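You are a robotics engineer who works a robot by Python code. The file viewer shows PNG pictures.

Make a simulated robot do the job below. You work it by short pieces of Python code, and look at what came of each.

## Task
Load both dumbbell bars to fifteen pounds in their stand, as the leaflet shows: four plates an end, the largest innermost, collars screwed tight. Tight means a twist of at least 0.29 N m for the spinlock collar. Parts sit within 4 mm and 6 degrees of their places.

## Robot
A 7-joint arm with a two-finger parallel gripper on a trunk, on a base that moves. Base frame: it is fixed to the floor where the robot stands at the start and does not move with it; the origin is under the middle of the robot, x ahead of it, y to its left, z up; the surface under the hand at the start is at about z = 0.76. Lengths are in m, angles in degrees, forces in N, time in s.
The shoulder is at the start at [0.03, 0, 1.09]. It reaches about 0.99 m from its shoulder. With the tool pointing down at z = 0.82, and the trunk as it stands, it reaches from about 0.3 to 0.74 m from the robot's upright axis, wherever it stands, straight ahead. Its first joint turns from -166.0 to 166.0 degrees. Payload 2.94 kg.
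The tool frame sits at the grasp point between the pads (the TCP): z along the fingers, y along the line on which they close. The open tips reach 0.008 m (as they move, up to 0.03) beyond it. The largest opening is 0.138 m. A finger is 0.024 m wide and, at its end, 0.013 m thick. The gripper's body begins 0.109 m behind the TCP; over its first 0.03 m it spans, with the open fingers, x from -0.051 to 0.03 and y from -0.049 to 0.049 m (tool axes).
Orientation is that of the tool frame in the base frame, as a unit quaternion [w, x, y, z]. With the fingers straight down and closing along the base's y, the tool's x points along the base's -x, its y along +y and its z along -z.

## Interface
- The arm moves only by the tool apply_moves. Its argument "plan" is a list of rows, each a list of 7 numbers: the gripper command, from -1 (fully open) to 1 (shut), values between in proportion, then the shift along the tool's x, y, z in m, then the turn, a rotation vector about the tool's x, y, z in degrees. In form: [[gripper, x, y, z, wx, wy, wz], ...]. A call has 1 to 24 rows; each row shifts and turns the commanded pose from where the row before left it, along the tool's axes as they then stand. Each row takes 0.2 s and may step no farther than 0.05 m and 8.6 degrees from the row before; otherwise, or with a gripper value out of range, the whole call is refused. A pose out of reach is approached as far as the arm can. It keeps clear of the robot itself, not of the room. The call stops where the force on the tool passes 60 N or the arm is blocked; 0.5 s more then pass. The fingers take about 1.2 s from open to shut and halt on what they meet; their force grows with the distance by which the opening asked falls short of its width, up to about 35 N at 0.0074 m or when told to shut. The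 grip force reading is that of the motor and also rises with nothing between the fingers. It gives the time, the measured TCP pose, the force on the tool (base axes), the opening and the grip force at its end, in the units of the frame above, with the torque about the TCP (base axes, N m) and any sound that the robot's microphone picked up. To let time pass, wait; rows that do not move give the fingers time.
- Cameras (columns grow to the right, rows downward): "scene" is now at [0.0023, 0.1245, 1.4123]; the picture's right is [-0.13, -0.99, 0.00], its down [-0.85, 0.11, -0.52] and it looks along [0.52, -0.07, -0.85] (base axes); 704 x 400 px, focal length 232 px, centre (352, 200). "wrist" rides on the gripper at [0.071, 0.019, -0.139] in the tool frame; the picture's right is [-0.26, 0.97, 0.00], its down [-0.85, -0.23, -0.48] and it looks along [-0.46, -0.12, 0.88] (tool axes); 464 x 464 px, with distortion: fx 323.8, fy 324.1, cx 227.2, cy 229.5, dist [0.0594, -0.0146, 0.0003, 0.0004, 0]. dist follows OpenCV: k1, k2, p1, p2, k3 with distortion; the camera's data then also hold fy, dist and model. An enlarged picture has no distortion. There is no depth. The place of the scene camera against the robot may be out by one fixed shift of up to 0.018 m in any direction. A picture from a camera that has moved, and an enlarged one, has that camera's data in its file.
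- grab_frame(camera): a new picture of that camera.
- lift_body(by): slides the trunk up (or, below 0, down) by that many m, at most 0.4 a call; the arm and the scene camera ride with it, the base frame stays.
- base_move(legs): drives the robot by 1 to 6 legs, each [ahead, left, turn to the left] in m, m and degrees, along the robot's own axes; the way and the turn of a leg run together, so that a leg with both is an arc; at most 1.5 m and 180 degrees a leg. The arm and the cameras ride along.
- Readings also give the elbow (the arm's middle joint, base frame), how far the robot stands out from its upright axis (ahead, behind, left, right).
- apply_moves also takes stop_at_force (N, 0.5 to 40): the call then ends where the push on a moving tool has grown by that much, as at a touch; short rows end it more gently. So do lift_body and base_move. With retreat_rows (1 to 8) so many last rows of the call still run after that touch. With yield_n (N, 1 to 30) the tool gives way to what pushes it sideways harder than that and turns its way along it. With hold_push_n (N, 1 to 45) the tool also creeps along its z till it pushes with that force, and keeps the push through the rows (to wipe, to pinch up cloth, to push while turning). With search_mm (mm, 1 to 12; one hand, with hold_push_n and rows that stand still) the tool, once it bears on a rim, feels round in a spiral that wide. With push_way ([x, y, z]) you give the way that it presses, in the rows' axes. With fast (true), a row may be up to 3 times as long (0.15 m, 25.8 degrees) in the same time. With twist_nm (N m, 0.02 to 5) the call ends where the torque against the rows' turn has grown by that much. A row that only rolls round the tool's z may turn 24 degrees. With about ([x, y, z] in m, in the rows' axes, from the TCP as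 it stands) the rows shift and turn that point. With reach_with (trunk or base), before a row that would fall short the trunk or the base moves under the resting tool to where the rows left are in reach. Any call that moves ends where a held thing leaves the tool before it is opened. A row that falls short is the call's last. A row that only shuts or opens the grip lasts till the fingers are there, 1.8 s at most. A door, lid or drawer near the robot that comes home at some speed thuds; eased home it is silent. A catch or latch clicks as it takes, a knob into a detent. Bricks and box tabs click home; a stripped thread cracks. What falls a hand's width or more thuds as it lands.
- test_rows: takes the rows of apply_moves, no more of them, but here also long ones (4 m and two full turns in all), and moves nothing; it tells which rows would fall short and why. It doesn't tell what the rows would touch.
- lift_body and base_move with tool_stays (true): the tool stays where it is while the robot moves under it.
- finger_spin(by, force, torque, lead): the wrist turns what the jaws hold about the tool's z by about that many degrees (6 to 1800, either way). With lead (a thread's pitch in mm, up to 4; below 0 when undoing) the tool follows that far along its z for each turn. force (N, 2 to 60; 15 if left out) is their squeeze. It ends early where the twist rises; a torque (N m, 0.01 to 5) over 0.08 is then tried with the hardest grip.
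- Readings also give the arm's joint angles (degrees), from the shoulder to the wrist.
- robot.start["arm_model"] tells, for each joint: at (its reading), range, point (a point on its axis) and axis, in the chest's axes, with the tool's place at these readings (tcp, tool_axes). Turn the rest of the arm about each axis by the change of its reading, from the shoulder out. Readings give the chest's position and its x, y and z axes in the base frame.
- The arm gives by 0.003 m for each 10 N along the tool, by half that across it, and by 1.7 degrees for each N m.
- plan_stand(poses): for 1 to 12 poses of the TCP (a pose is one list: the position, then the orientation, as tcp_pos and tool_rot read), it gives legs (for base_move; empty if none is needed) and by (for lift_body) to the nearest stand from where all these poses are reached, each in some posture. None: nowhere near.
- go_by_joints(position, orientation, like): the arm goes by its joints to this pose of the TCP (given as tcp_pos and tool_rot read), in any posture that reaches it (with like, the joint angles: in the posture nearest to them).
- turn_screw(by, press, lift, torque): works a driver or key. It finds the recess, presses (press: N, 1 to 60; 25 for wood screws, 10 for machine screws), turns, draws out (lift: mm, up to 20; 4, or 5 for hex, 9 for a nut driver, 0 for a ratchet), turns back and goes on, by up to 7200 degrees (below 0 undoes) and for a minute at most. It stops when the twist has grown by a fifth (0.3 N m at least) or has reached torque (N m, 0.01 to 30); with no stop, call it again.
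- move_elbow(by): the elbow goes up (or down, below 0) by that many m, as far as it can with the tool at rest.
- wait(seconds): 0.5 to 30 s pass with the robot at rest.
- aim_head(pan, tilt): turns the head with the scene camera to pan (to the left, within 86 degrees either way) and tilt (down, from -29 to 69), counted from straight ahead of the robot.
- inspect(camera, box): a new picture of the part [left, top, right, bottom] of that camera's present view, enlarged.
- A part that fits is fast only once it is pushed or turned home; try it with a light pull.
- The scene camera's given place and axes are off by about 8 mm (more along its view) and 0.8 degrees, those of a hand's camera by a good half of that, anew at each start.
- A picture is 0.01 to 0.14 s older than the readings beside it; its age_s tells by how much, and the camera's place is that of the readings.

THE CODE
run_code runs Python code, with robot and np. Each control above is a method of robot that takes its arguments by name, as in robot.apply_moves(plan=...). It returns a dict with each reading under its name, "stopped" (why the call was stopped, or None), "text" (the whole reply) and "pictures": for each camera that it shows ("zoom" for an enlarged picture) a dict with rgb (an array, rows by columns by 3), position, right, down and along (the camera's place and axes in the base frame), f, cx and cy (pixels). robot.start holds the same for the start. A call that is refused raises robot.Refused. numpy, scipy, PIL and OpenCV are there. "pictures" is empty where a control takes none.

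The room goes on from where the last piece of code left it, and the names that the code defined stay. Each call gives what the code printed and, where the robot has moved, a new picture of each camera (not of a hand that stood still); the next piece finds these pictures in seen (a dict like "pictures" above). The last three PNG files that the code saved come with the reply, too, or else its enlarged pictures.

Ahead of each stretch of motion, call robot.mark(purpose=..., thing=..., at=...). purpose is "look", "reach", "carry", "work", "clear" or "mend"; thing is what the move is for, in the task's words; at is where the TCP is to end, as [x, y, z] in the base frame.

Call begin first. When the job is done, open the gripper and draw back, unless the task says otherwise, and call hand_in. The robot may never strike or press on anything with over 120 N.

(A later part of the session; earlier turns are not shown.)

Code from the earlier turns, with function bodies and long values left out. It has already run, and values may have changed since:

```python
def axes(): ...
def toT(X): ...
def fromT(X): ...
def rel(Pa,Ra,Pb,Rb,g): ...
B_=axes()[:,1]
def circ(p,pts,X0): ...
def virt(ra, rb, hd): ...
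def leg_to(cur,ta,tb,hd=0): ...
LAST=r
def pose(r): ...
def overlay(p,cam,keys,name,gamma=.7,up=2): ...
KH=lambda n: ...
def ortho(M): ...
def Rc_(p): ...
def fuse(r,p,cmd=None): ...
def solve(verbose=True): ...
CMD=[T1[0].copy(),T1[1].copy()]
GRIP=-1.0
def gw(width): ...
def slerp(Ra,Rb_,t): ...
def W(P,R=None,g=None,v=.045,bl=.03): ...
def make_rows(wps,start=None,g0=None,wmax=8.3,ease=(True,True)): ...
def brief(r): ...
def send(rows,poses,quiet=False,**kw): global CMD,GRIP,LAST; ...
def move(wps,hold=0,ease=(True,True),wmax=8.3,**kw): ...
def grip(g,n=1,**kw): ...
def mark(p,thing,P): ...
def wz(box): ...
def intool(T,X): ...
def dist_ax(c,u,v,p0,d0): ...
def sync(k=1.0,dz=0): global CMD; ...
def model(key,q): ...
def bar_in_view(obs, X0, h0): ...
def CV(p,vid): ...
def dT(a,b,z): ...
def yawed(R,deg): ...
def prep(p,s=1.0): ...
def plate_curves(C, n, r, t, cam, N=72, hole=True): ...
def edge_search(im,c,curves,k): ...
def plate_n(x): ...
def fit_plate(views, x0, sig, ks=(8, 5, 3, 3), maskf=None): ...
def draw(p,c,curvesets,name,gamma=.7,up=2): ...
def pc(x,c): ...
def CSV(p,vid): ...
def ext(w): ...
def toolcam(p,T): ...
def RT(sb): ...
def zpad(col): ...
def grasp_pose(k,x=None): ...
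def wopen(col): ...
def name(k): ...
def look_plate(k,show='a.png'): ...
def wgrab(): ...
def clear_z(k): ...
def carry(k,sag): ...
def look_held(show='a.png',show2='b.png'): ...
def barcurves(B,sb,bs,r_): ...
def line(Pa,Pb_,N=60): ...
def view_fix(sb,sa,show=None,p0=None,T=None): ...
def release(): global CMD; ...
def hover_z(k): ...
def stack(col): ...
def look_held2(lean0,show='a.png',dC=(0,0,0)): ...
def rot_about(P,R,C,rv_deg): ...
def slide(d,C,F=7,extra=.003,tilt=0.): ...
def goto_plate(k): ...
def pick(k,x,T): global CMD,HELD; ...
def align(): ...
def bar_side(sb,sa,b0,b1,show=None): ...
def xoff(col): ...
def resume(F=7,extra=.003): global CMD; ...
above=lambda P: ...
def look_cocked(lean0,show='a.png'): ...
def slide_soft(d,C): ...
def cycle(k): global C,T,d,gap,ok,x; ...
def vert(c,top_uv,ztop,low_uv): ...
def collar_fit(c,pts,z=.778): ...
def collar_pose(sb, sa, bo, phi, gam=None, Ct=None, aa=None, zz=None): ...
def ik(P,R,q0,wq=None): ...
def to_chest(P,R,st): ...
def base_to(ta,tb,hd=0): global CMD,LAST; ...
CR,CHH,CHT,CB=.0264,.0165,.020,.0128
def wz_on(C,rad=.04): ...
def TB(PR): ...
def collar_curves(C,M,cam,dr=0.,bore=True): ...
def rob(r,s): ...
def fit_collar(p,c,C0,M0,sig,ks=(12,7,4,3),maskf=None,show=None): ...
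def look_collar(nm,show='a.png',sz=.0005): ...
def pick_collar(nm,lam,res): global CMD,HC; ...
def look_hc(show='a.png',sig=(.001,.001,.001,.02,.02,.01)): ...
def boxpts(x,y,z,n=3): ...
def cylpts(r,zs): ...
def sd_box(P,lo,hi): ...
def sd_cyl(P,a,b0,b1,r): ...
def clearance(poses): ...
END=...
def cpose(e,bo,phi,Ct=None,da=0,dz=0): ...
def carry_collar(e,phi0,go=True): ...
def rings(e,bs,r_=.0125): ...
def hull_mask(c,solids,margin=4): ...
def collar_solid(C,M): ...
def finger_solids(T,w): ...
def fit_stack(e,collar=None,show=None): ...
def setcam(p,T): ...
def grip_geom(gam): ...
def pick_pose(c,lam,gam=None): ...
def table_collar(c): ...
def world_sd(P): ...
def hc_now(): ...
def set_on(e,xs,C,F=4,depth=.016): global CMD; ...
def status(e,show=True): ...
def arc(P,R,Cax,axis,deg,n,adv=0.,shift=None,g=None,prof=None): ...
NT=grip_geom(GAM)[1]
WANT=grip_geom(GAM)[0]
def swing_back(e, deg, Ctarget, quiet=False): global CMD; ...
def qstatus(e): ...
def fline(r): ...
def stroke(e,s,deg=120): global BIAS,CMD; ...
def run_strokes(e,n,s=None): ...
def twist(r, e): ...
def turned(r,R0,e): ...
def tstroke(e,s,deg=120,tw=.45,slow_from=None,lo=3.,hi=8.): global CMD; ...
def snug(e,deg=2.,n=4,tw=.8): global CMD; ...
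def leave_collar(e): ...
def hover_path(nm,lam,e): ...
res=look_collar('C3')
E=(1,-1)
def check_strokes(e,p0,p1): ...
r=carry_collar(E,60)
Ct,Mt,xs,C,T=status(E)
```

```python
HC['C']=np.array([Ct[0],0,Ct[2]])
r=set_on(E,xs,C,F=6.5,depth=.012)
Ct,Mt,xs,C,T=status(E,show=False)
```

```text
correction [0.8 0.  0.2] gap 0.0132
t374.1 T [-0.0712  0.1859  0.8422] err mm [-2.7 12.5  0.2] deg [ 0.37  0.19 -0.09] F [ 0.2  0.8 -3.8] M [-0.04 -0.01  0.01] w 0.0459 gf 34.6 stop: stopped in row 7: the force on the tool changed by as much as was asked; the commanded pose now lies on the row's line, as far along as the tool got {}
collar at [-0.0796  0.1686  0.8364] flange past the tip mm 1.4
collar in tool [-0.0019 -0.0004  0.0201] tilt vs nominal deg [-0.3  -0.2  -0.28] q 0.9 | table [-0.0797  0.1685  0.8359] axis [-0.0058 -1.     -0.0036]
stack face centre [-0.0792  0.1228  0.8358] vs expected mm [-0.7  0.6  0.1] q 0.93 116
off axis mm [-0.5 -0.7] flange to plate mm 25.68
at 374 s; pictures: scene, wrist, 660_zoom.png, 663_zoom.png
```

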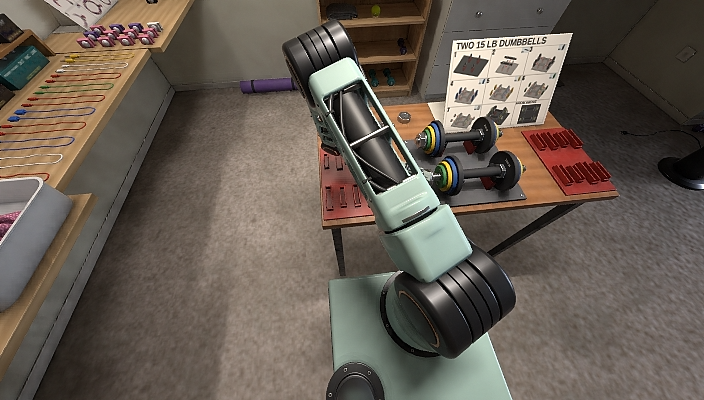

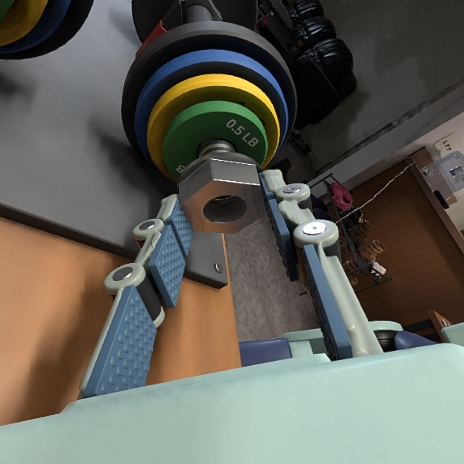

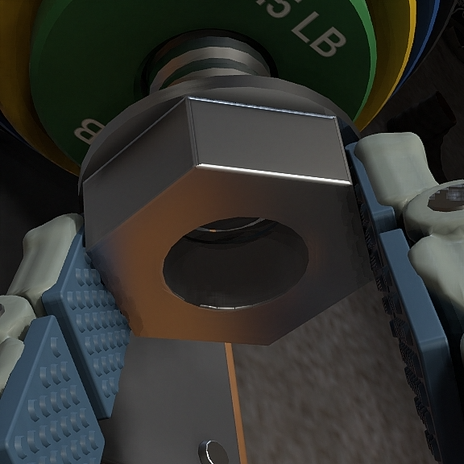

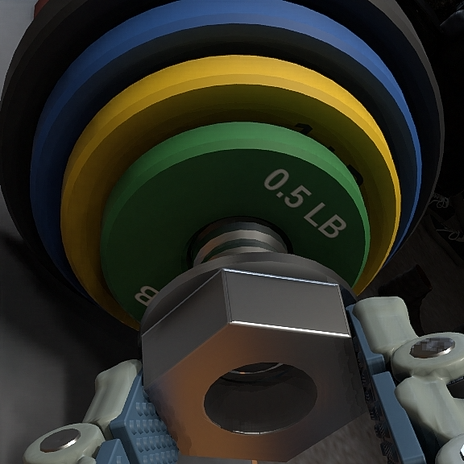

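```python
def first_stroke(e):
    global CMD
    mark('work','spinlock collar',CMD[0]+dT(0,-e[0]*.025,0))
    rows,poses=arc(CMD[0],CMD[1],CMD[0]+CMD[1]@HC['C'],-e[0]*B_,120,15,adv=.001,prof=[.6]+[1]*13+[.6])
    r=send(rows,poses,hold_push_n=6,push_way=[float(x) for x in NT],twist_nm=.45)
    print(r['text'][:400]);return r
r=first_stroke(E)
Ct,Mt,xs,C,T=status(E,show=False);print('T-CMD',((T[0]-CMD[0])@axes()*1e3).round(1))
```

```text
t377.5 T [-0.0876  0.183   0.8409] err mm [-0.7 -1.5 -1.1] deg [0.41 0.32 0.62] F [-1.2  6.2 -5.3] M [0.06 0.12 0.24] w 0.0459 gf 34.0 stop: None {}
clock: 377.5
tcp_pos: [0.2508, 0.197, 0.8409]
tool_rot: [0.047, -0.413, 0.669, -0.616]
contact_force: [-2.4, 5.8, -5.3]
ft_torque: [0.03, 0.13, 0.24]
grip_width: 0.0459
finger_force: 34.0
joint angles: [-74.8, 75.8, -42.5, 136.8, -63.2, 28.2, 63.7]
elbow: [-0.0707, 0.5974, 1.1525]
joints allow a turn about the tool's z of: [220.0, -240.0]
trunk travel left (down, up): [-0.308, 0.146]
robot x, y, h
collar in tool [-0.002  -0.0002  0.02  ] tilt vs nominal deg [ 0.07  0.42 -0.05] q 0.99 | table [-0.078   0.1664  0.8357] axis [ 0.0063 -1.     -0.0048]
stack face centre [-0.079   0.1229  0.8351] vs expected mm [-0.5  0.7 -0.6] q 0.98 118
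off axis mm [ 1.  -0.2] flange to plate mm 23.52
T-CMD [-0.8 -1.3 -0.8]
at 378 s; pictures: scene, wrist, 668_zoom.png, 671_zoom.png
```

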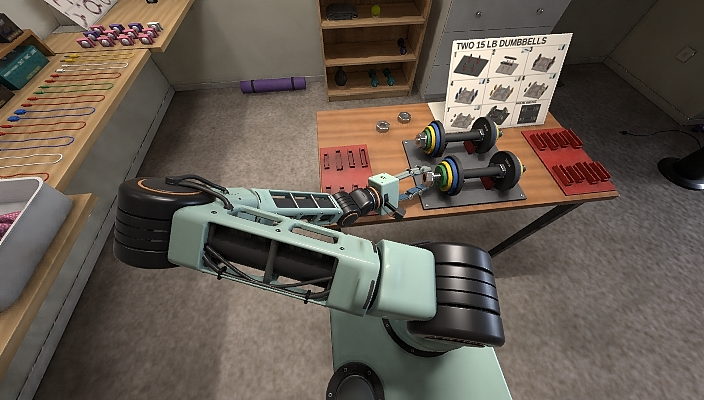

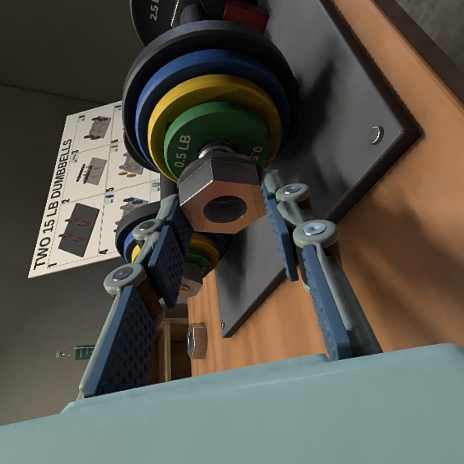

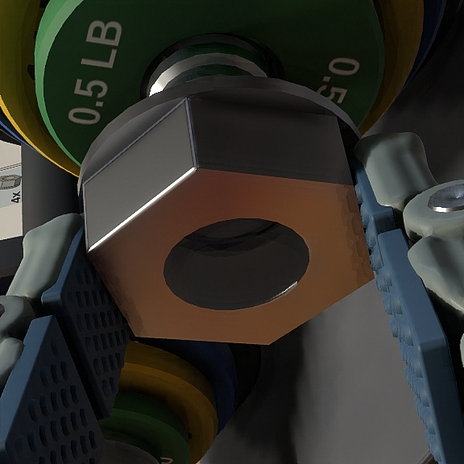

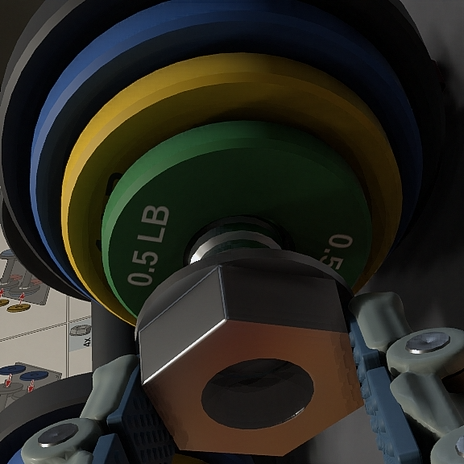

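```python
def pull_test(e,d=.0055):
    P0=pose(LAST)[0]
    r=move([W(CMD[0]+dT(0,e[0]*d,0),v=.002)],hold=2,ease=(False,False))
    print('moved out mm %.1f'%(e[0]*((pose(r)[0]-P0)@B_)*1e3),'pull N %.1f'%(-e[0]*(np.array(r['mean force'])@B_)))
    return r
r=pull_test(E)
s=qstatus(E);print('gap %.2f'%(s['gap']*1e3),'off',((s['Ct']-WANT)*1e3).round(1),'phase %.1f'%s['ph'],s['q'],s['q2'],s['C'],s['xs'],'T-CMD',((s['T'][0]-CMD[0])@axes()*1e3).round(1))
```

```text
t378.6 T [-0.0876  0.1831  0.8409] err mm [-0.7 -6.9 -1.1] deg [0.26 0.39 0.4 ] F [ 4.8 -5.2 -7.7] M [0.27 0.11 0.21] w 0.0459 gf 34.2 stop: None {}
moved out mm 0.1 pull N 5.7
gap 23.41 off [-0.7 -0.2  0.3] phase -0.1 0.9823008849557522 0.9743589743589743 [-0.0782  0.1662  0.8357] [-0.0793  0.1228  0.8352] T-CMD [-1.  -6.8 -0.9]
at 379 s; pictures: scene, wrist, 676_zoom.png, 679_zoom.png
```

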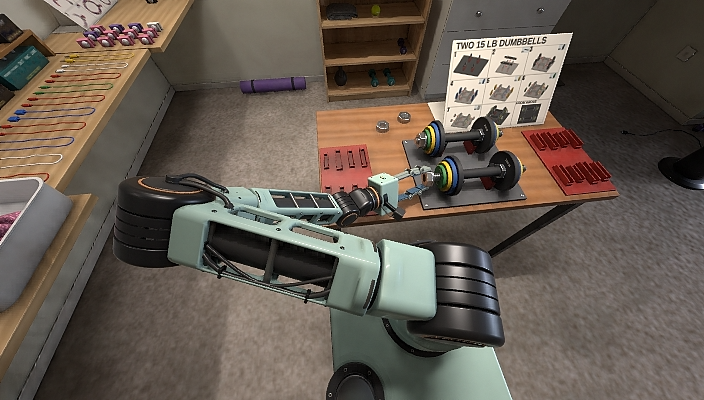

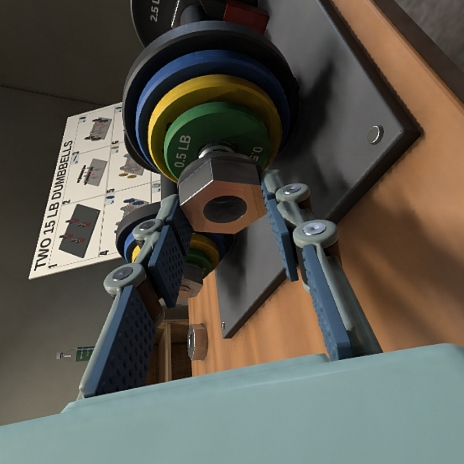

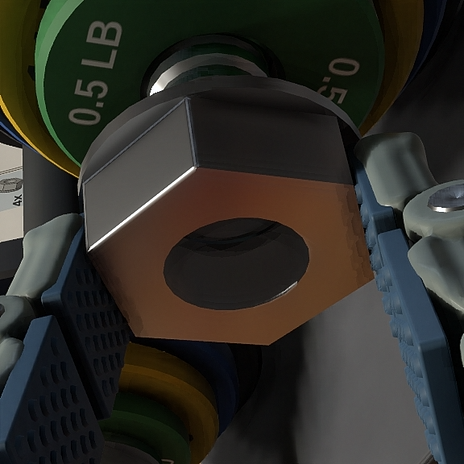

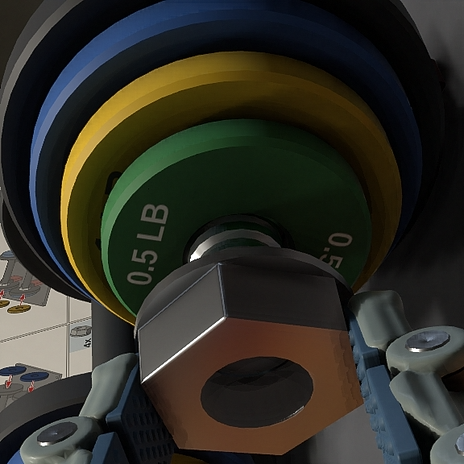

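```python
def after_pull(e,s):
    global CMD,HC
    F=(np.array(LAST['mean force'])+[0,0,1.1])@axes();P=s['T'][0]
    CMD[0]=P-dT(*(F*np.array([.00025,.0005,.00025])))
    rows=[rel(CMD[0],CMD[1],P,CMD[1],GRIP)];r=send(rows,[(P,CMD[1])])
    r=swing_back(e,120,fromT(s['C']));HC['C']=WANT.copy();return r
r=after_pull(E,s)
s=run_strokes(E,2)
print('gap %.2f'%(s['gap']*1e3),'off',((s['Ct']-WANT)*1e3).round(1),'phase %.1f'%s['ph'],s['q'],s['q2'])
```

```text
t379.0 T [-0.0876  0.1831  0.8408] err mm [ 0.3 -0.  -0.3] deg [0.28 0.23 0.39] F [ 2.7 -0.3 -4.4] M [0.28 0.08 0.19] w 0.0459 gf 34.1 stop: None {}
t381.7 T [-0.0692  0.1829  0.8407] err mm [ 0.2 -0.4 -0. ] deg [ 0.08  0.29 -0.17] F [0.  0.6 0.9] M [ 0.    0.   -0.01] w 0.0644 gf 0.1 stop: None {}
gap 23.69 in jaws off [-1.6 -0.  -0.2] phase -0.7 q 0.94 0.94 C [-0.0787  0.1664  0.8352]
  stroke: F [ 5.3  0.4 -2.1] M [-0.12  0.    0.2 ] w 0.0461 gf 20 stop None elbow z 1.1555
gap 21.46 in jaws off [ 1.2 -1.7 -0.8] phase -0.8 q 0.98 0.96 C [-0.0796  0.1632  0.8351]
  stroke: F [0.4 1.8 0.6] M [0.04 0.02 0.16] w 0.0459 gf 21 stop None elbow z 1.1529
gap 19.57 off [-0.6  0.4 -0.1] phase -0.2 0.9375 0.9745762711864406
at 394 s; pictures: scene, wrist, 696_zoom.png, 701_zoom.png, 704_zoom.png
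```

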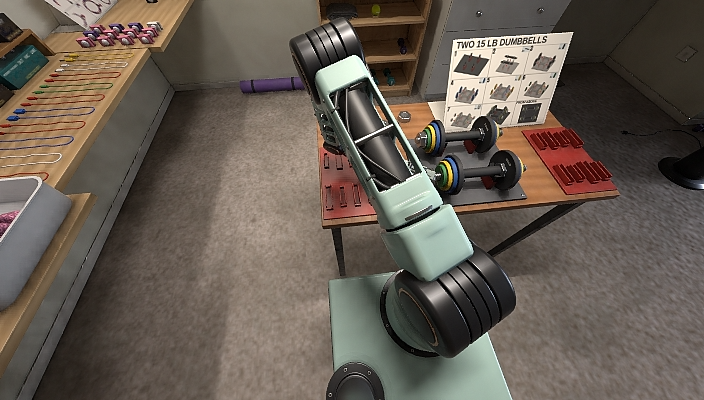

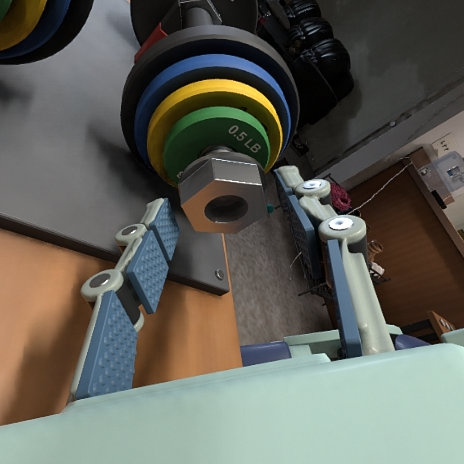

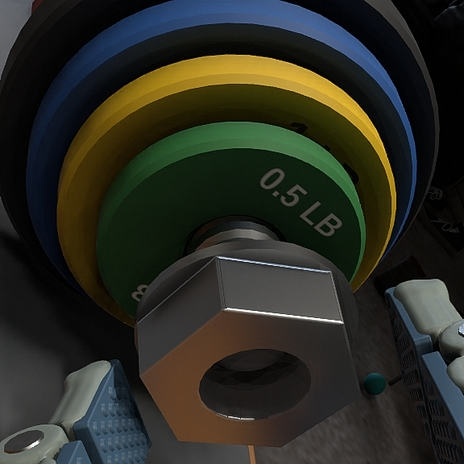

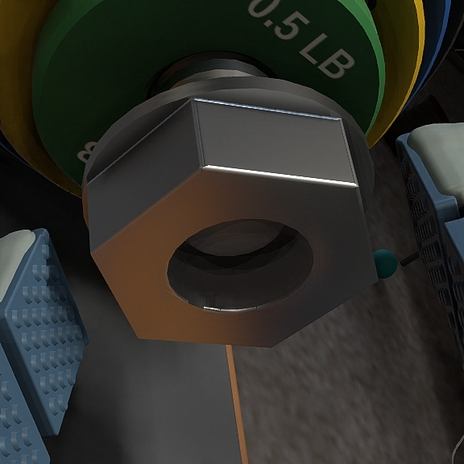

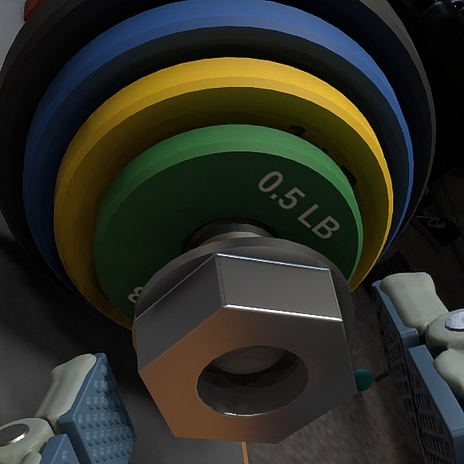

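```python
def ps(s): print('gap %.2f'%(s['gap']*1e3),'off',((s['Ct']-WANT)*1e3).round(1),'phase %.1f'%s['ph'],'q %.2f %.2f'%(s['q'],s['q2']),'xs',s['xs'])
s=run_strokes(E,4,s);ps(s)
```

```text
gap 19.57 in jaws off [-0.6  0.4 -0.1] phase -0.2 q 0.94 0.97 C [-0.0788  0.1618  0.8343]
  stroke: F [ 6.5 -0.5  3.1] M [-0.04  0.03  0.23] w 0.0459 gf 21 stop None elbow z 1.1523
gap 17.36 in jaws off [ 0.3 -0.2  0.1] phase -0.4 q 0.95 0.96 C [-0.0787  0.1595  0.835 ]
  stroke: F [ 5.3  1.2 -1. ] M [-0.09 -0.    0.15] w 0.0458 gf 21 stop None elbow z 1.1555
gap 15.28 in jaws off [ 0.5 -0.6 -0.5] phase -0.2 q 0.90 0.95 C [-0.0802  0.1575  0.8346]
  stroke: F [6.  0.5 2.9] M [ 0.05 -0.02  0.17] w 0.0460 gf 21 stop None elbow z 1.1532
gap 13.01 in jaws off [-1.   0.4 -1. ] phase -0.2 q 0.96 0.99 C [-0.0801  0.1553  0.8353]
  stroke: F [ 3.9  1.6 -1.3] M [0.05 0.04 0.25] w 0.0460 gf 20 stop None elbow z 1.1543
gap 11.54 off [0.3 0.3 0.5] phase -0.3 q 0.94 0.96 xs [-0.0785  0.1223  0.8357]
at 418 s; pictures: scene, wrist, 729_zoom.png, 734_zoom.png, 737_zoom.png
```

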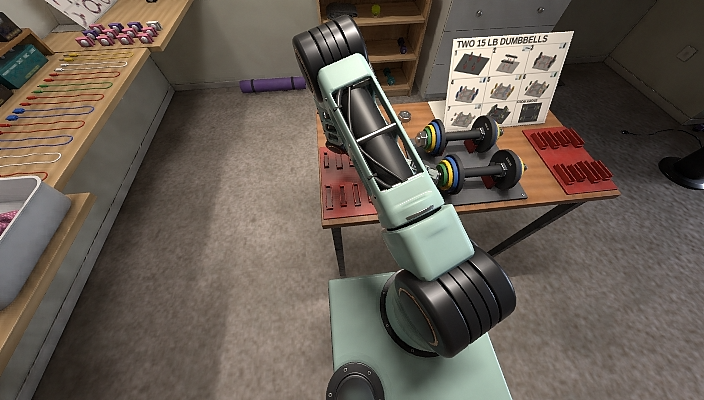

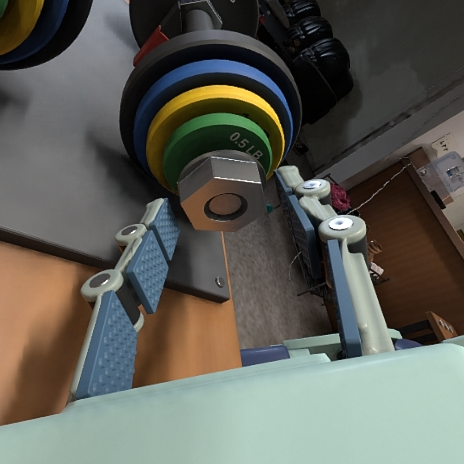

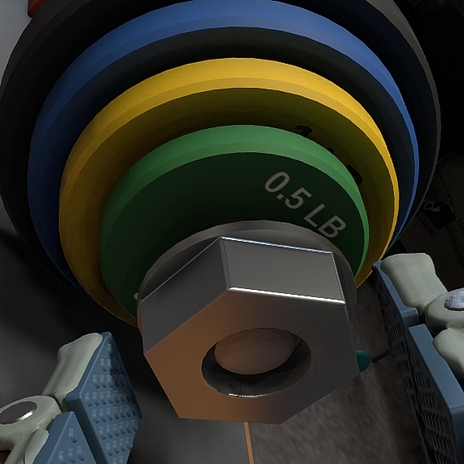

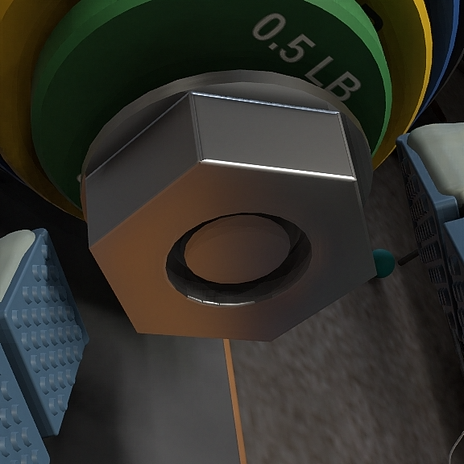

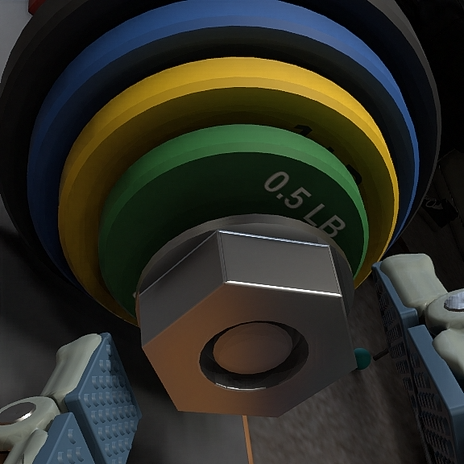

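```python
s=run_strokes(E,5,s);ps(s);print(LAST['robot x, y, heading'],LAST['head pan, tilt'],LAST['chest axes'])
```

```text
gap 11.54 in jaws off [0.3 0.3 0.5] phase -0.3 q 0.94 0.96 C [-0.0792  0.1539  0.8357]
  stroke: F [ 6.2  0.8 -1.3] M [-0.04  0.01  0.28] w 0.0458 gf 20 stop None elbow z 1.1545
gap 9.36 in jaws off [ 0.6 -0.4  0.4] phase -0.1 q 0.94 0.93 C [-0.0791  0.1515  0.8357]
  stroke: F [ 2.2  0.9 -0.8] M [ 0.08 -0.01  0.12] w 0.0461 gf 21 stop None elbow z 1.1541
gap 7.00 in jaws off [ 1.   0.  -0.2] phase -0.5 q 0.94 0.94 C [-0.0796  0.1489  0.8353]
  stroke: F [0.  3.2 2.1] M [-0.02  0.01  0.18] w 0.0460 gf 21 stop None elbow z 1.1566
gap 6.03 in jaws off [-1.3  0.8  0.3] phase -0.4 q 0.95 0.94 C [-0.0792  0.1477  0.8347]
  stroke: F [3.6 1.4 1.9] M [-0.09 -0.02  0.21] w 0.0461 gf 20 stop None elbow z 1.1565
gap 3.66 in jaws off [ 1.1  0.4 -0.7] phase -0.3 q 0.94 0.93 C [-0.0795  0.1458  0.8359]
  stroke: F [ 4.7  1.  -0.4] M [-0.1   0.01  0.21] w 0.0461 gf 21 stop None elbow z 1.1554
gap 2.11 off [0.  0.2 0.1] phase -0.7 q 0.94 0.95 xs [-0.078   0.1223  0.8348]
[-0.1465, 0.2356, 12.2] [-7.3, 58.6] [[0.9782, 0.2076, 0.0], [-0.2076, 0.9782, 0.0], [0.0, 0.0, 1.0]]
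at 448 s; pictures: scene, wrist, 770_zoom.png, 775_zoom.png, 778_zoom.png
```

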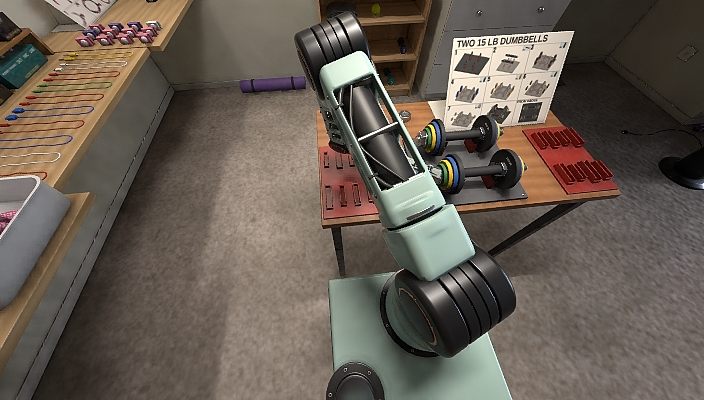

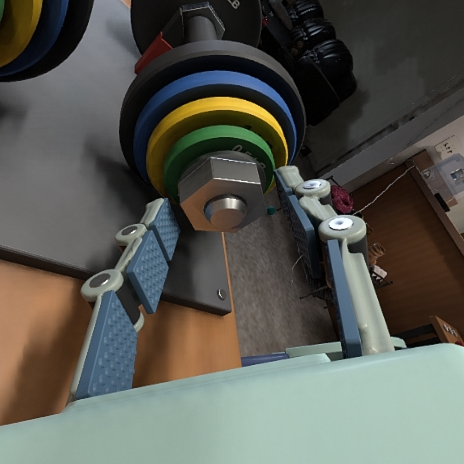

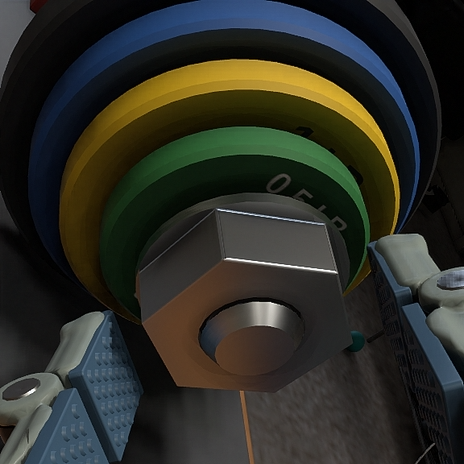

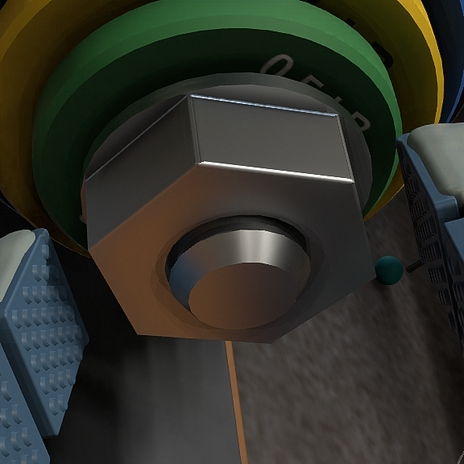

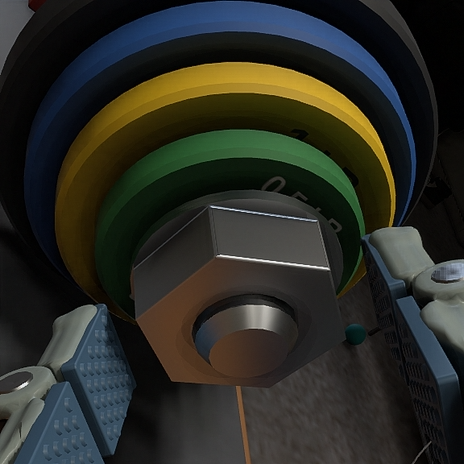

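```python
r,d=tstroke(E,s,tw=.6,lo=5.)
if not r['stopped'] and twist(r,E)<.2:
    r=swing_back(E,120,CMD[0]+CMD[1]@WANT,quiet=True);s=qstatus(E);ps(s)
```

```text
20 rows; turned 119.8 twist 0.02 F [2.8 2.8 2.1] M [ 0.05 -0.01 -0.1 ] w 0.0458 gf 34 stop None
gap 0.27 off [-0.3  1.1 -0.6] phase -0.3 q 0.99 0.96 xs [-0.0782  0.1219  0.8352]
at 456 s; pictures: scene, wrist, 784_zoom.png, 787_zoom.png
```

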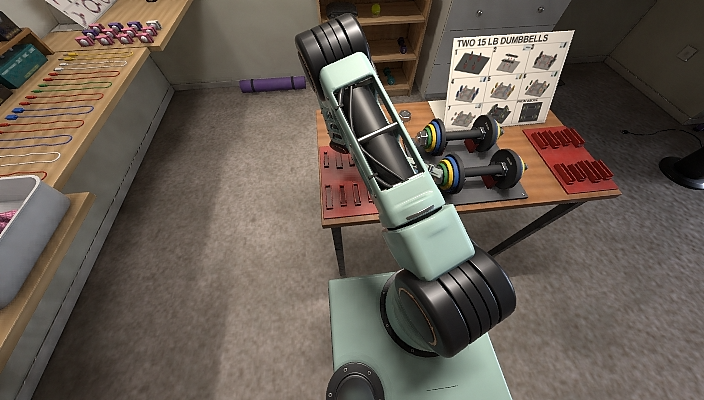

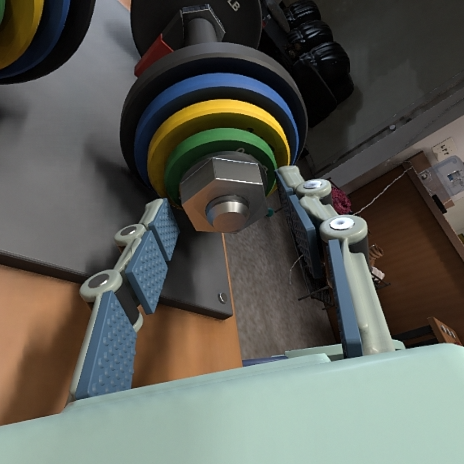

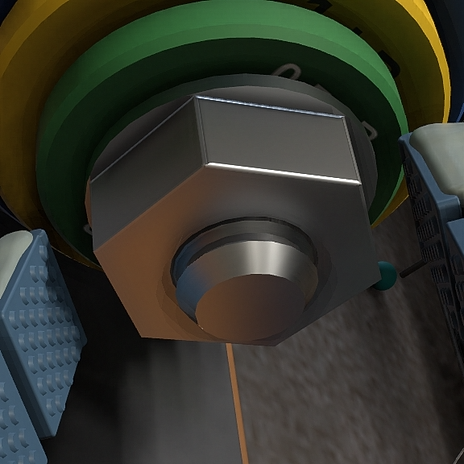

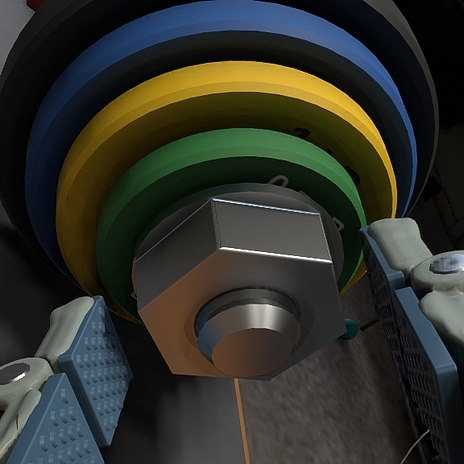

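```python
r,d=tstroke(E,s,tw=.5,lo=4.)
if r['stopped']: r=snug(E,6.5,5,tw=1.1)
```

```text
32 rows; turned 69.0 twist -0.34 F [-0.8  2.1 -1.7] M [ 0.1  -0.33  0.03] w 0.0462 gf 28 stop stopped in row 21: the torque grew by the amount asked; the commanded pose is now the measured one
clock: 461.1
tcp_pos: [0.2624, 0.1751, 0.8449]
tool_rot: [0.274, 0.635, -0.571, 0.442]
contact_force: [-1.2, 1.9, -1.7]
ft_torque: [0.16, -0.3, 0.03]
grip_width: 0.0462
finger_force: 27.6
joint angles: [-43.4, 50.0, -29.9, 128.8, -59.6, 44.3, -7.3]
elbow: [0.0625, 0.4743, 1.2885]
joints allow a turn about the tool's z of: [290.0, -170.0]
trunk travel left (down, up): [-0.301, 0.153]
robot x, y, heading: [-0.1465, 0.2356, 12.2]
stands out: [0.431, 0.283, 0.283, 0.283]
chest position: [-0.1462, 0.2366, 1.0808]
chest axes: [[0.9782, 0.2075, 0.0], [-0.2075, 0.9782, -0.0002], [-0.0001, 0.0002, 1.0]]
head pan, tilt: [-7.3, 58.6]
stopped in row 21: the torque grew by the amount asked; the commanded pose is now the measured one
snug: turned 5.22 twist 0.40 F [ 0.3 -0.8  0.2] M [ 0.24  0.4  -0.07] w 0.0462 gf 29 stop None
at 463 s; pictures: scene, wrist
```

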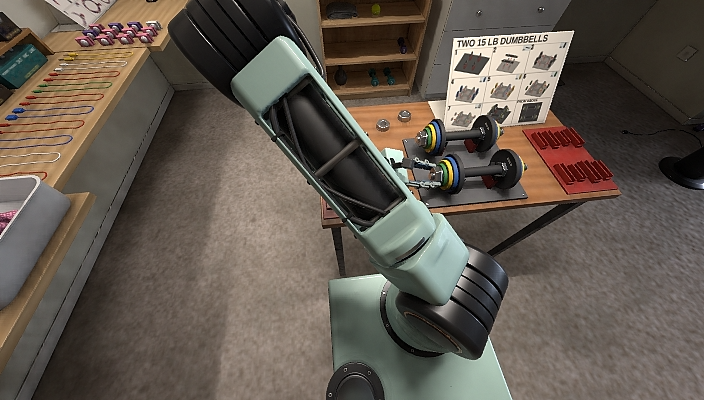

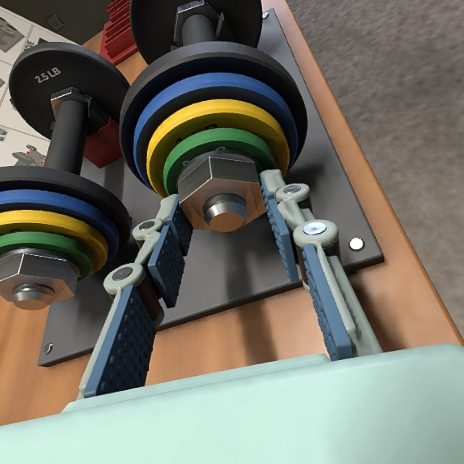

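```python
r=snug(E,2.5,2,tw=1.1)
```

```text
snug: turned 0.97 twist 0.62 F [ 0.1 -1.   0.8] M [0.21 0.62 0.04] w 0.0462 gf 28 stop None
at 464 s; pictures: scene, wrist
```

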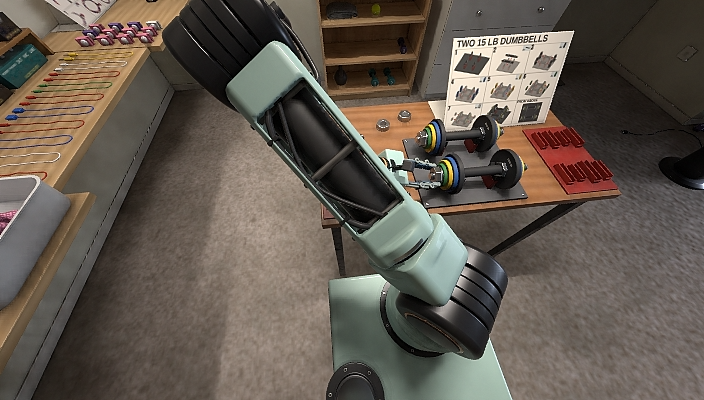

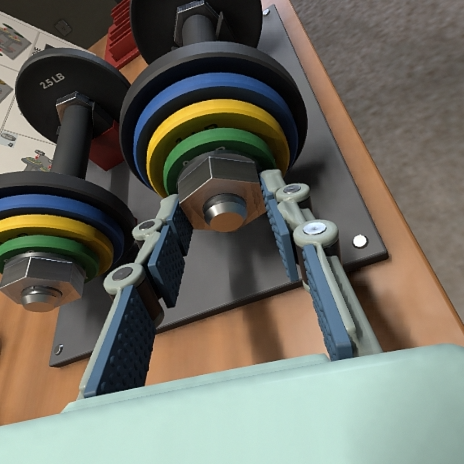

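```python
Pg,Rg,w=hover_path('C4',145.1,E)
rows,poses=make_rows(w,g0=gw(.068));print(len(rows),clearance(poses[3:]),clearance([(Pg,Rg)]));print(robot.test_rows(plan=rows[:24])['text'])
print([toT(p[0]).round(3).tolist() for p in poses])
```

```text
21 {'table': (0.076, 'knuckle', 17), 'stand': (0.1, 'knuckle', 17), 'racks': (0.098, 'knuckle', 0), 'dumbbells': (0.046, 'knuckle', 10), 'leaflet': (0.077, 'knuckle', 15)} {'table': (0.031, 'knuckle', 0), 'stand': (0.079, 'knuckle', 0), 'racks': (0.115, 'cam', 0), 'dumbbells': (0.068, 'body', 0), 'leaflet': (0.077, 'knuckle', 0)}
every row is in reach
[[-0.082, 0.169, 0.846], [-0.082, 0.188, 0.85], [-0.082, 0.203, 0.869], [-0.082, 0.212, 0.888], [-0.078, 0.218, 0.904], [-0.063, 0.219, 0.913], [-0.038, 0.213, 0.912], [-0.012, 0.207, 0.911], [0.015, 0.2, 0.91], [0.042, 0.194, 0.909], [0.068, 0.187, 0.907], [0.095, 0.181, 0.906], [0.122, 0.174, 0.905], [0.148, 0.168, 0.903], [0.175, 0.161, 0.902], [0.202, 0.154, 0.901], [0.228, 0.148, 0.899], [0.255, 0.141, 0.895], [0.268, 0.138, 0.868], [0.268, 0.138, 0.851], [0.268, 0.138, 0.843]]
at 464 s; pictures: scene, wrist
```

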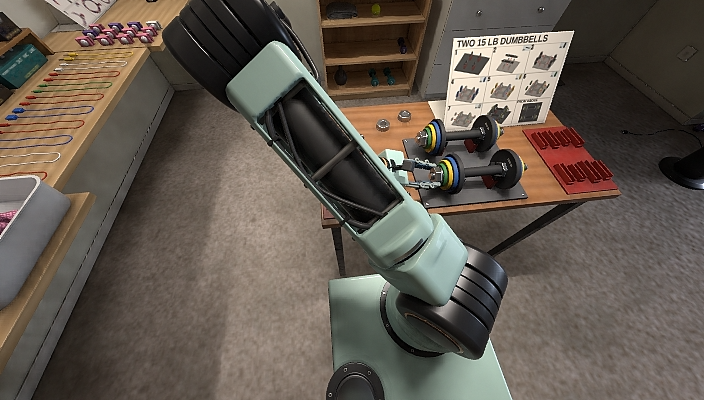

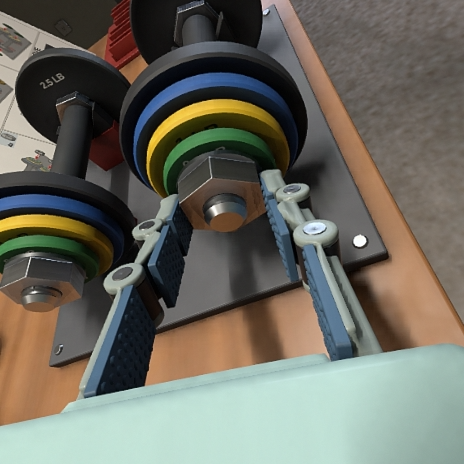

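```python
w=[w[0],W(CMD[0]+dT(0,.07,.085),slerp(CMD[1],Rg,.15),v=.04,bl=.03),W(fromT([.14,.21,.93]),slerp(CMD[1],Rg,.75),v=.045,bl=.06),w[2],w[3]]
rows,poses=make_rows(w,g0=gw(.068));cl=clearance(poses[3:]);print(len(rows),cl);t=robot.test_rows(plan=rows[:24])['text'];print(t)
assert 'every row' in t
r=leave_collar(E)
mark('reach','spinlock collar',Pg)
r=move(w);print(r['joint angles'])
res=look_collar('C4')
```

```text
21 {'table': (0.076, 'knuckle', 17), 'stand': (0.1, 'knuckle', 17), 'racks': (0.111, 'knuckle', 0), 'dumbbells': (0.072, 'knuckle', 12), 'leaflet': (0.077, 'knuckle', 15)}
every row is in reach
t464.6 T [-0.082   0.158   0.8453] err mm [ 0.2 -1.2  0.8] deg [-0.18  0.49  0.24] F [0.2 0.5 0.1] M [0.   0.   0.02] w 0.0678 gf 0.1 stop: None {}
t469.3 T [0.2673 0.1383 0.8405] err mm [-0.3  0.  -2.1] deg [-0.23  0.44  0.24] F [ 0.2  0.3 -0.6] M [0.01 0.04 0.03] w 0.0678 gf 0.0 stop: None {}
[-2.8, 56.6, -20.8, 72.5, 8.2, 29.3, 23.2]
C4 [0.2764 0.1329 0.7805] 26.0 q 0.96 was (0.276, 0.1324, 25.1)
at 469 s; pictures: scene, wrist, a.png
```

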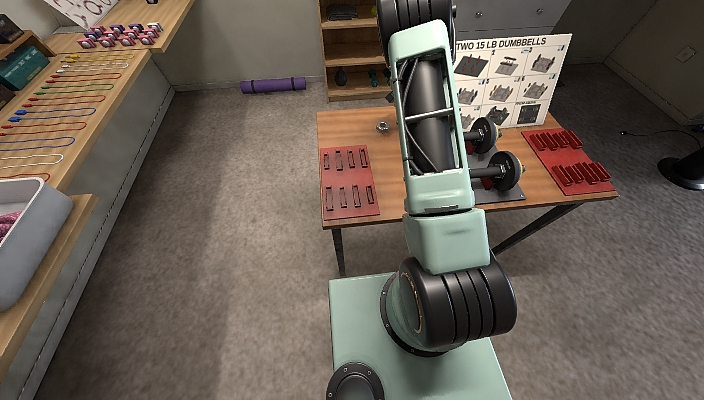

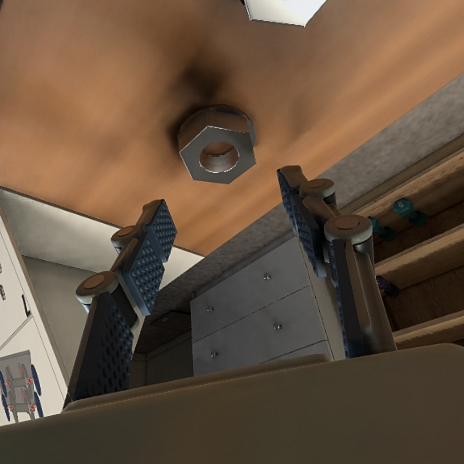

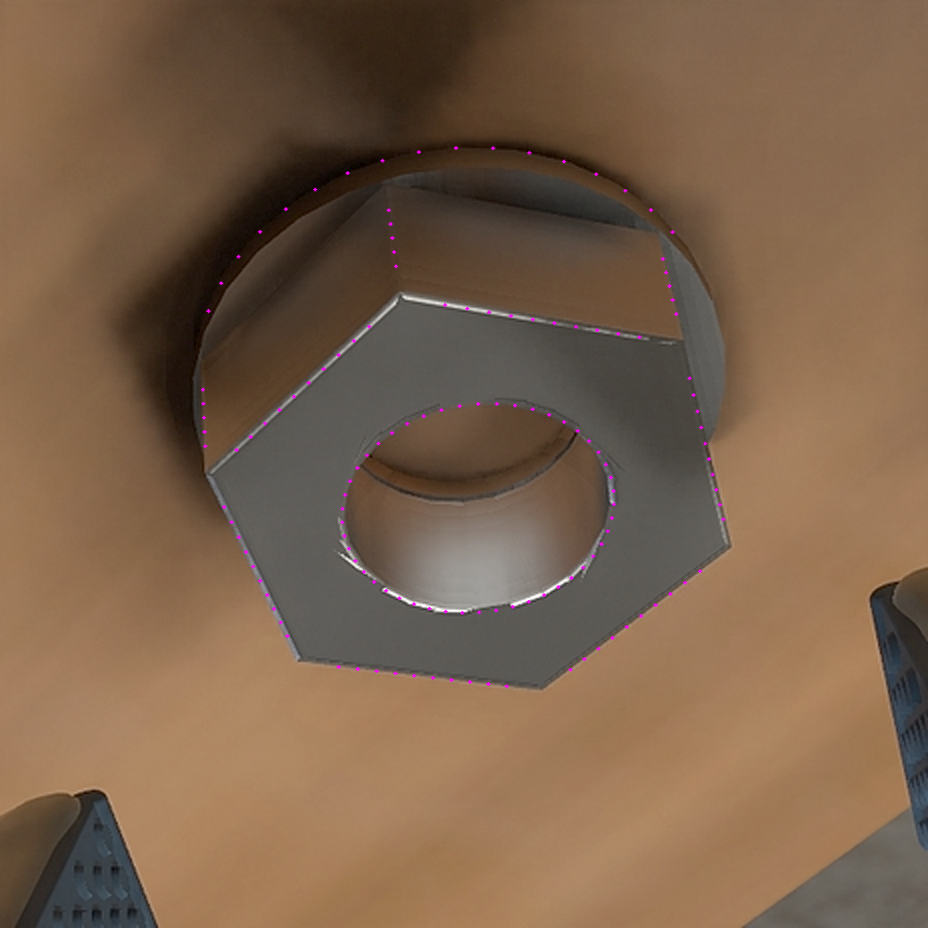

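```python
r=pick_collar('C4',146,res)
Ct,Mt,qq,T=look_hc()
HC['C']=(HC['C']+Ct)/2;HC['C'][1]=0;print(HC['C'])
```

```text
t470.7 T [0.268  0.1386 0.7961] err mm [ 0.1 -0.  -1.8] deg [-0.17  0.07  0.03] F [-0.1 -0.4 -0.5] M [-0.   -0.01  0.01] w 0.0678 gf 0.0 stop: None {}
C4 [0.2765 0.1324 0.7802] 25.4 q 0.96 was (np.float64(0.27640722230390447), np.float64(0.13294455381020545), np.float64(25.96920622061002))
collar in tool [-0.0023 -0.0005  0.0186] off mm [-1.  -0.5 -1.3] along n -1.6
t471.9 T [0.2685 0.1385 0.7967] err mm [ 0.6  0.5 -2.8] deg [-0.09  0.04  0.17] F [-0.7  0.9  0. ] M [ 0.03  0.01 -0.01] w 0.0458 gf 34.8 stop: None {}
collar in tool [-0.0015 -0.0002  0.0197] tilt vs nominal deg [-0.14  0.36  0.  ] q 0.96 | table [0.277  0.133  0.7799] axis [-0.0046  0.0029 -1.    ]
[-0.0015  0.      0.0197]
at 472 s; pictures: scene, wrist, a.png
```

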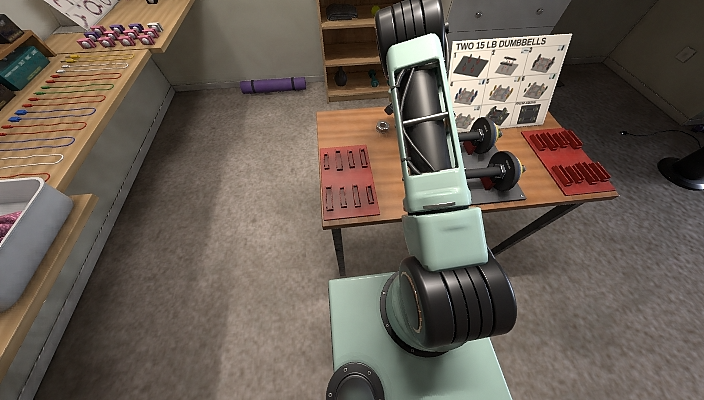

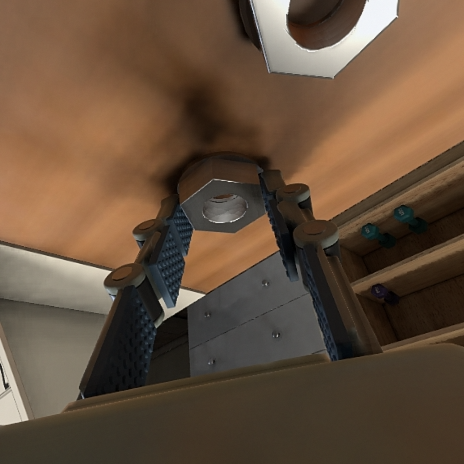

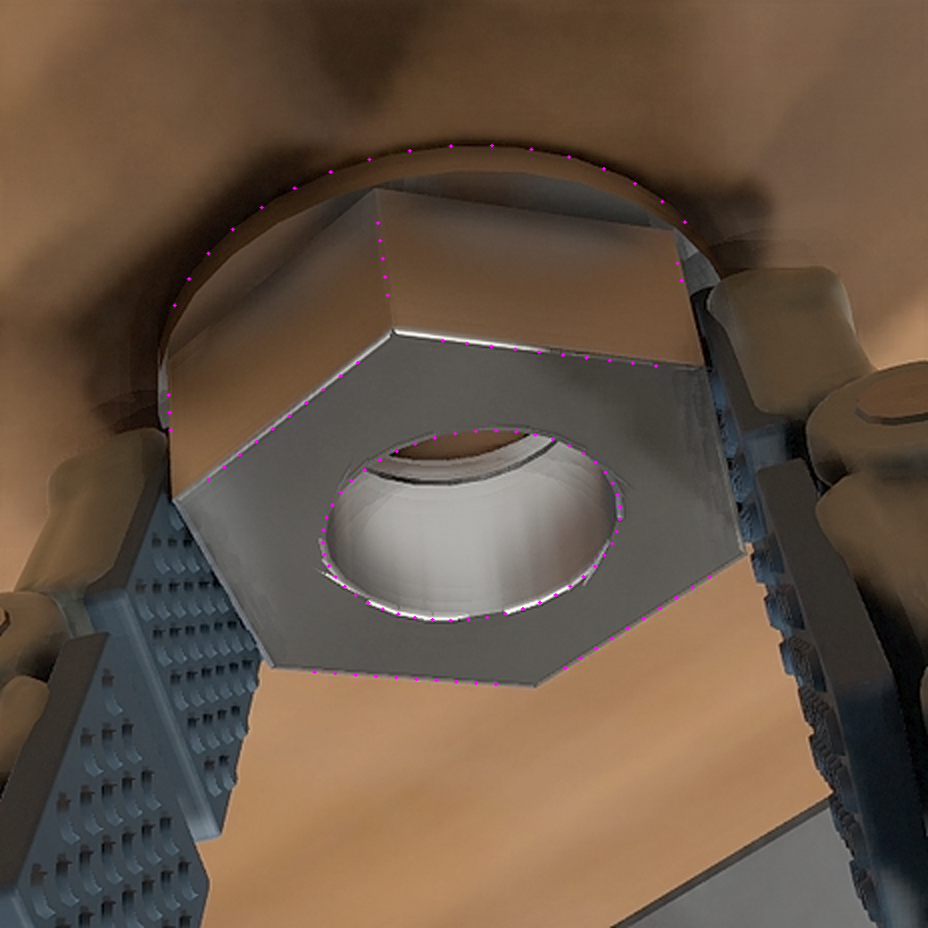

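```python
def test_from(ta,tb,poses):
    cur=toT(np.r_[LAST['robot x, y, heading'][:2],0]);sh=dT(cur[0]-ta,cur[1]-tb,0)
    rows=[];Pp,Rp=CMD
    for P,R in poses: P=P+sh;rows.append(rel(Pp,Rp,P,R,GRIP));Pp,Rp=P,R
    return robot.test_rows(plan=rows)['text']
cur=toT(np.r_[LAST['robot x, y, heading'][:2],0]);print(cur)
for e,(p0,p1) in [((-1,1),(-68,52)),((-1,1),(-64,56)),((-1,-1),(-60,60))]:
    for bo in (END[e]['tip']-.0275+CHT,END[e]['tip']+CHT):
        ps_=[cpose(e,bo,ph) for ph in np.linspace(p0,p1,13)]
        print(e,p0,round(bo,3),clearance(ps_))
    for tb in (-.26,-.30):
        sh=dT(-.465-cur[0],tb-cur[1],0)
        pre=[(CMD[0]+[0,0,.11]+sh,CMD[1]),(cpose(e,END[e]['tip']+.08,p0)[0]+[0,0,.15],ps_[0][1])]
        print(tb,test_from(-.465,tb,pre+ps_))
```

```text
[-0.4691  0.3003  0.    ]
(-1, 1) -68 0.14 {'table': (0.021, 'knuckle', 0), 'stand': (0.009, 'knuckle', 0), 'racks': (0.031, 'body', 0), 'dumbbells': (0.015, 'knuckle', 0), 'leaflet': (0.015, 'wrist', 12)}
(-1, 1) -68 0.168 {'table': (0.021, 'knuckle', 0), 'stand': (0.021, 'knuckle', 0), 'racks': (0.02, 'body', 0), 'dumbbells': (0.037, 'knuckle', 12), 'leaflet': (0.018, 'cam', 12)}
-0.26 every row is in reach
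-0.3 every row is in reach
(-1, 1) -64 0.14 {'table': (0.023, 'knuckle', 0), 'stand': (0.011, 'knuckle', 0), 'racks': (0.035, 'motor', 0), 'dumbbells': (0.015, 'knuckle', 0), 'leaflet': (0.006, 'wrist', 12)}
(-1, 1) -64 0.168 {'table': (0.023, 'knuckle', 0), 'stand': (0.023, 'knuckle', 0), 'racks': (0.024, 'body', 0), 'dumbbells': (0.037, 'knuckle', 12), 'leaflet': (0.008, 'cam', 12)}
-0.26 every row is in reach
-0.3 every row is in reach
(-1, -1) -60 0.143 {'table': (0.025, 'knuckle', 12), 'stand': (0.013, 'knuckle', 12), 'racks': (0.037, 'motor', 0), 'dumbbells': (0.017, 'knuckle', 12), 'leaflet': (0.132, 'wrist', 12)}
(-1, -1) -60 0.17 {'table': (0.025, 'knuckle', 12), 'stand': (0.027, 'knuckle', 12), 'racks': (0.027, 'body', 12), 'dumbbells': (0.039, 'knuckle', 12), 'leaflet': (0.134, 'cam', 12)}
-0.26 every row is in reach
-0.3 every row is in reach
at 472 s; pictures: scene, wrist
```

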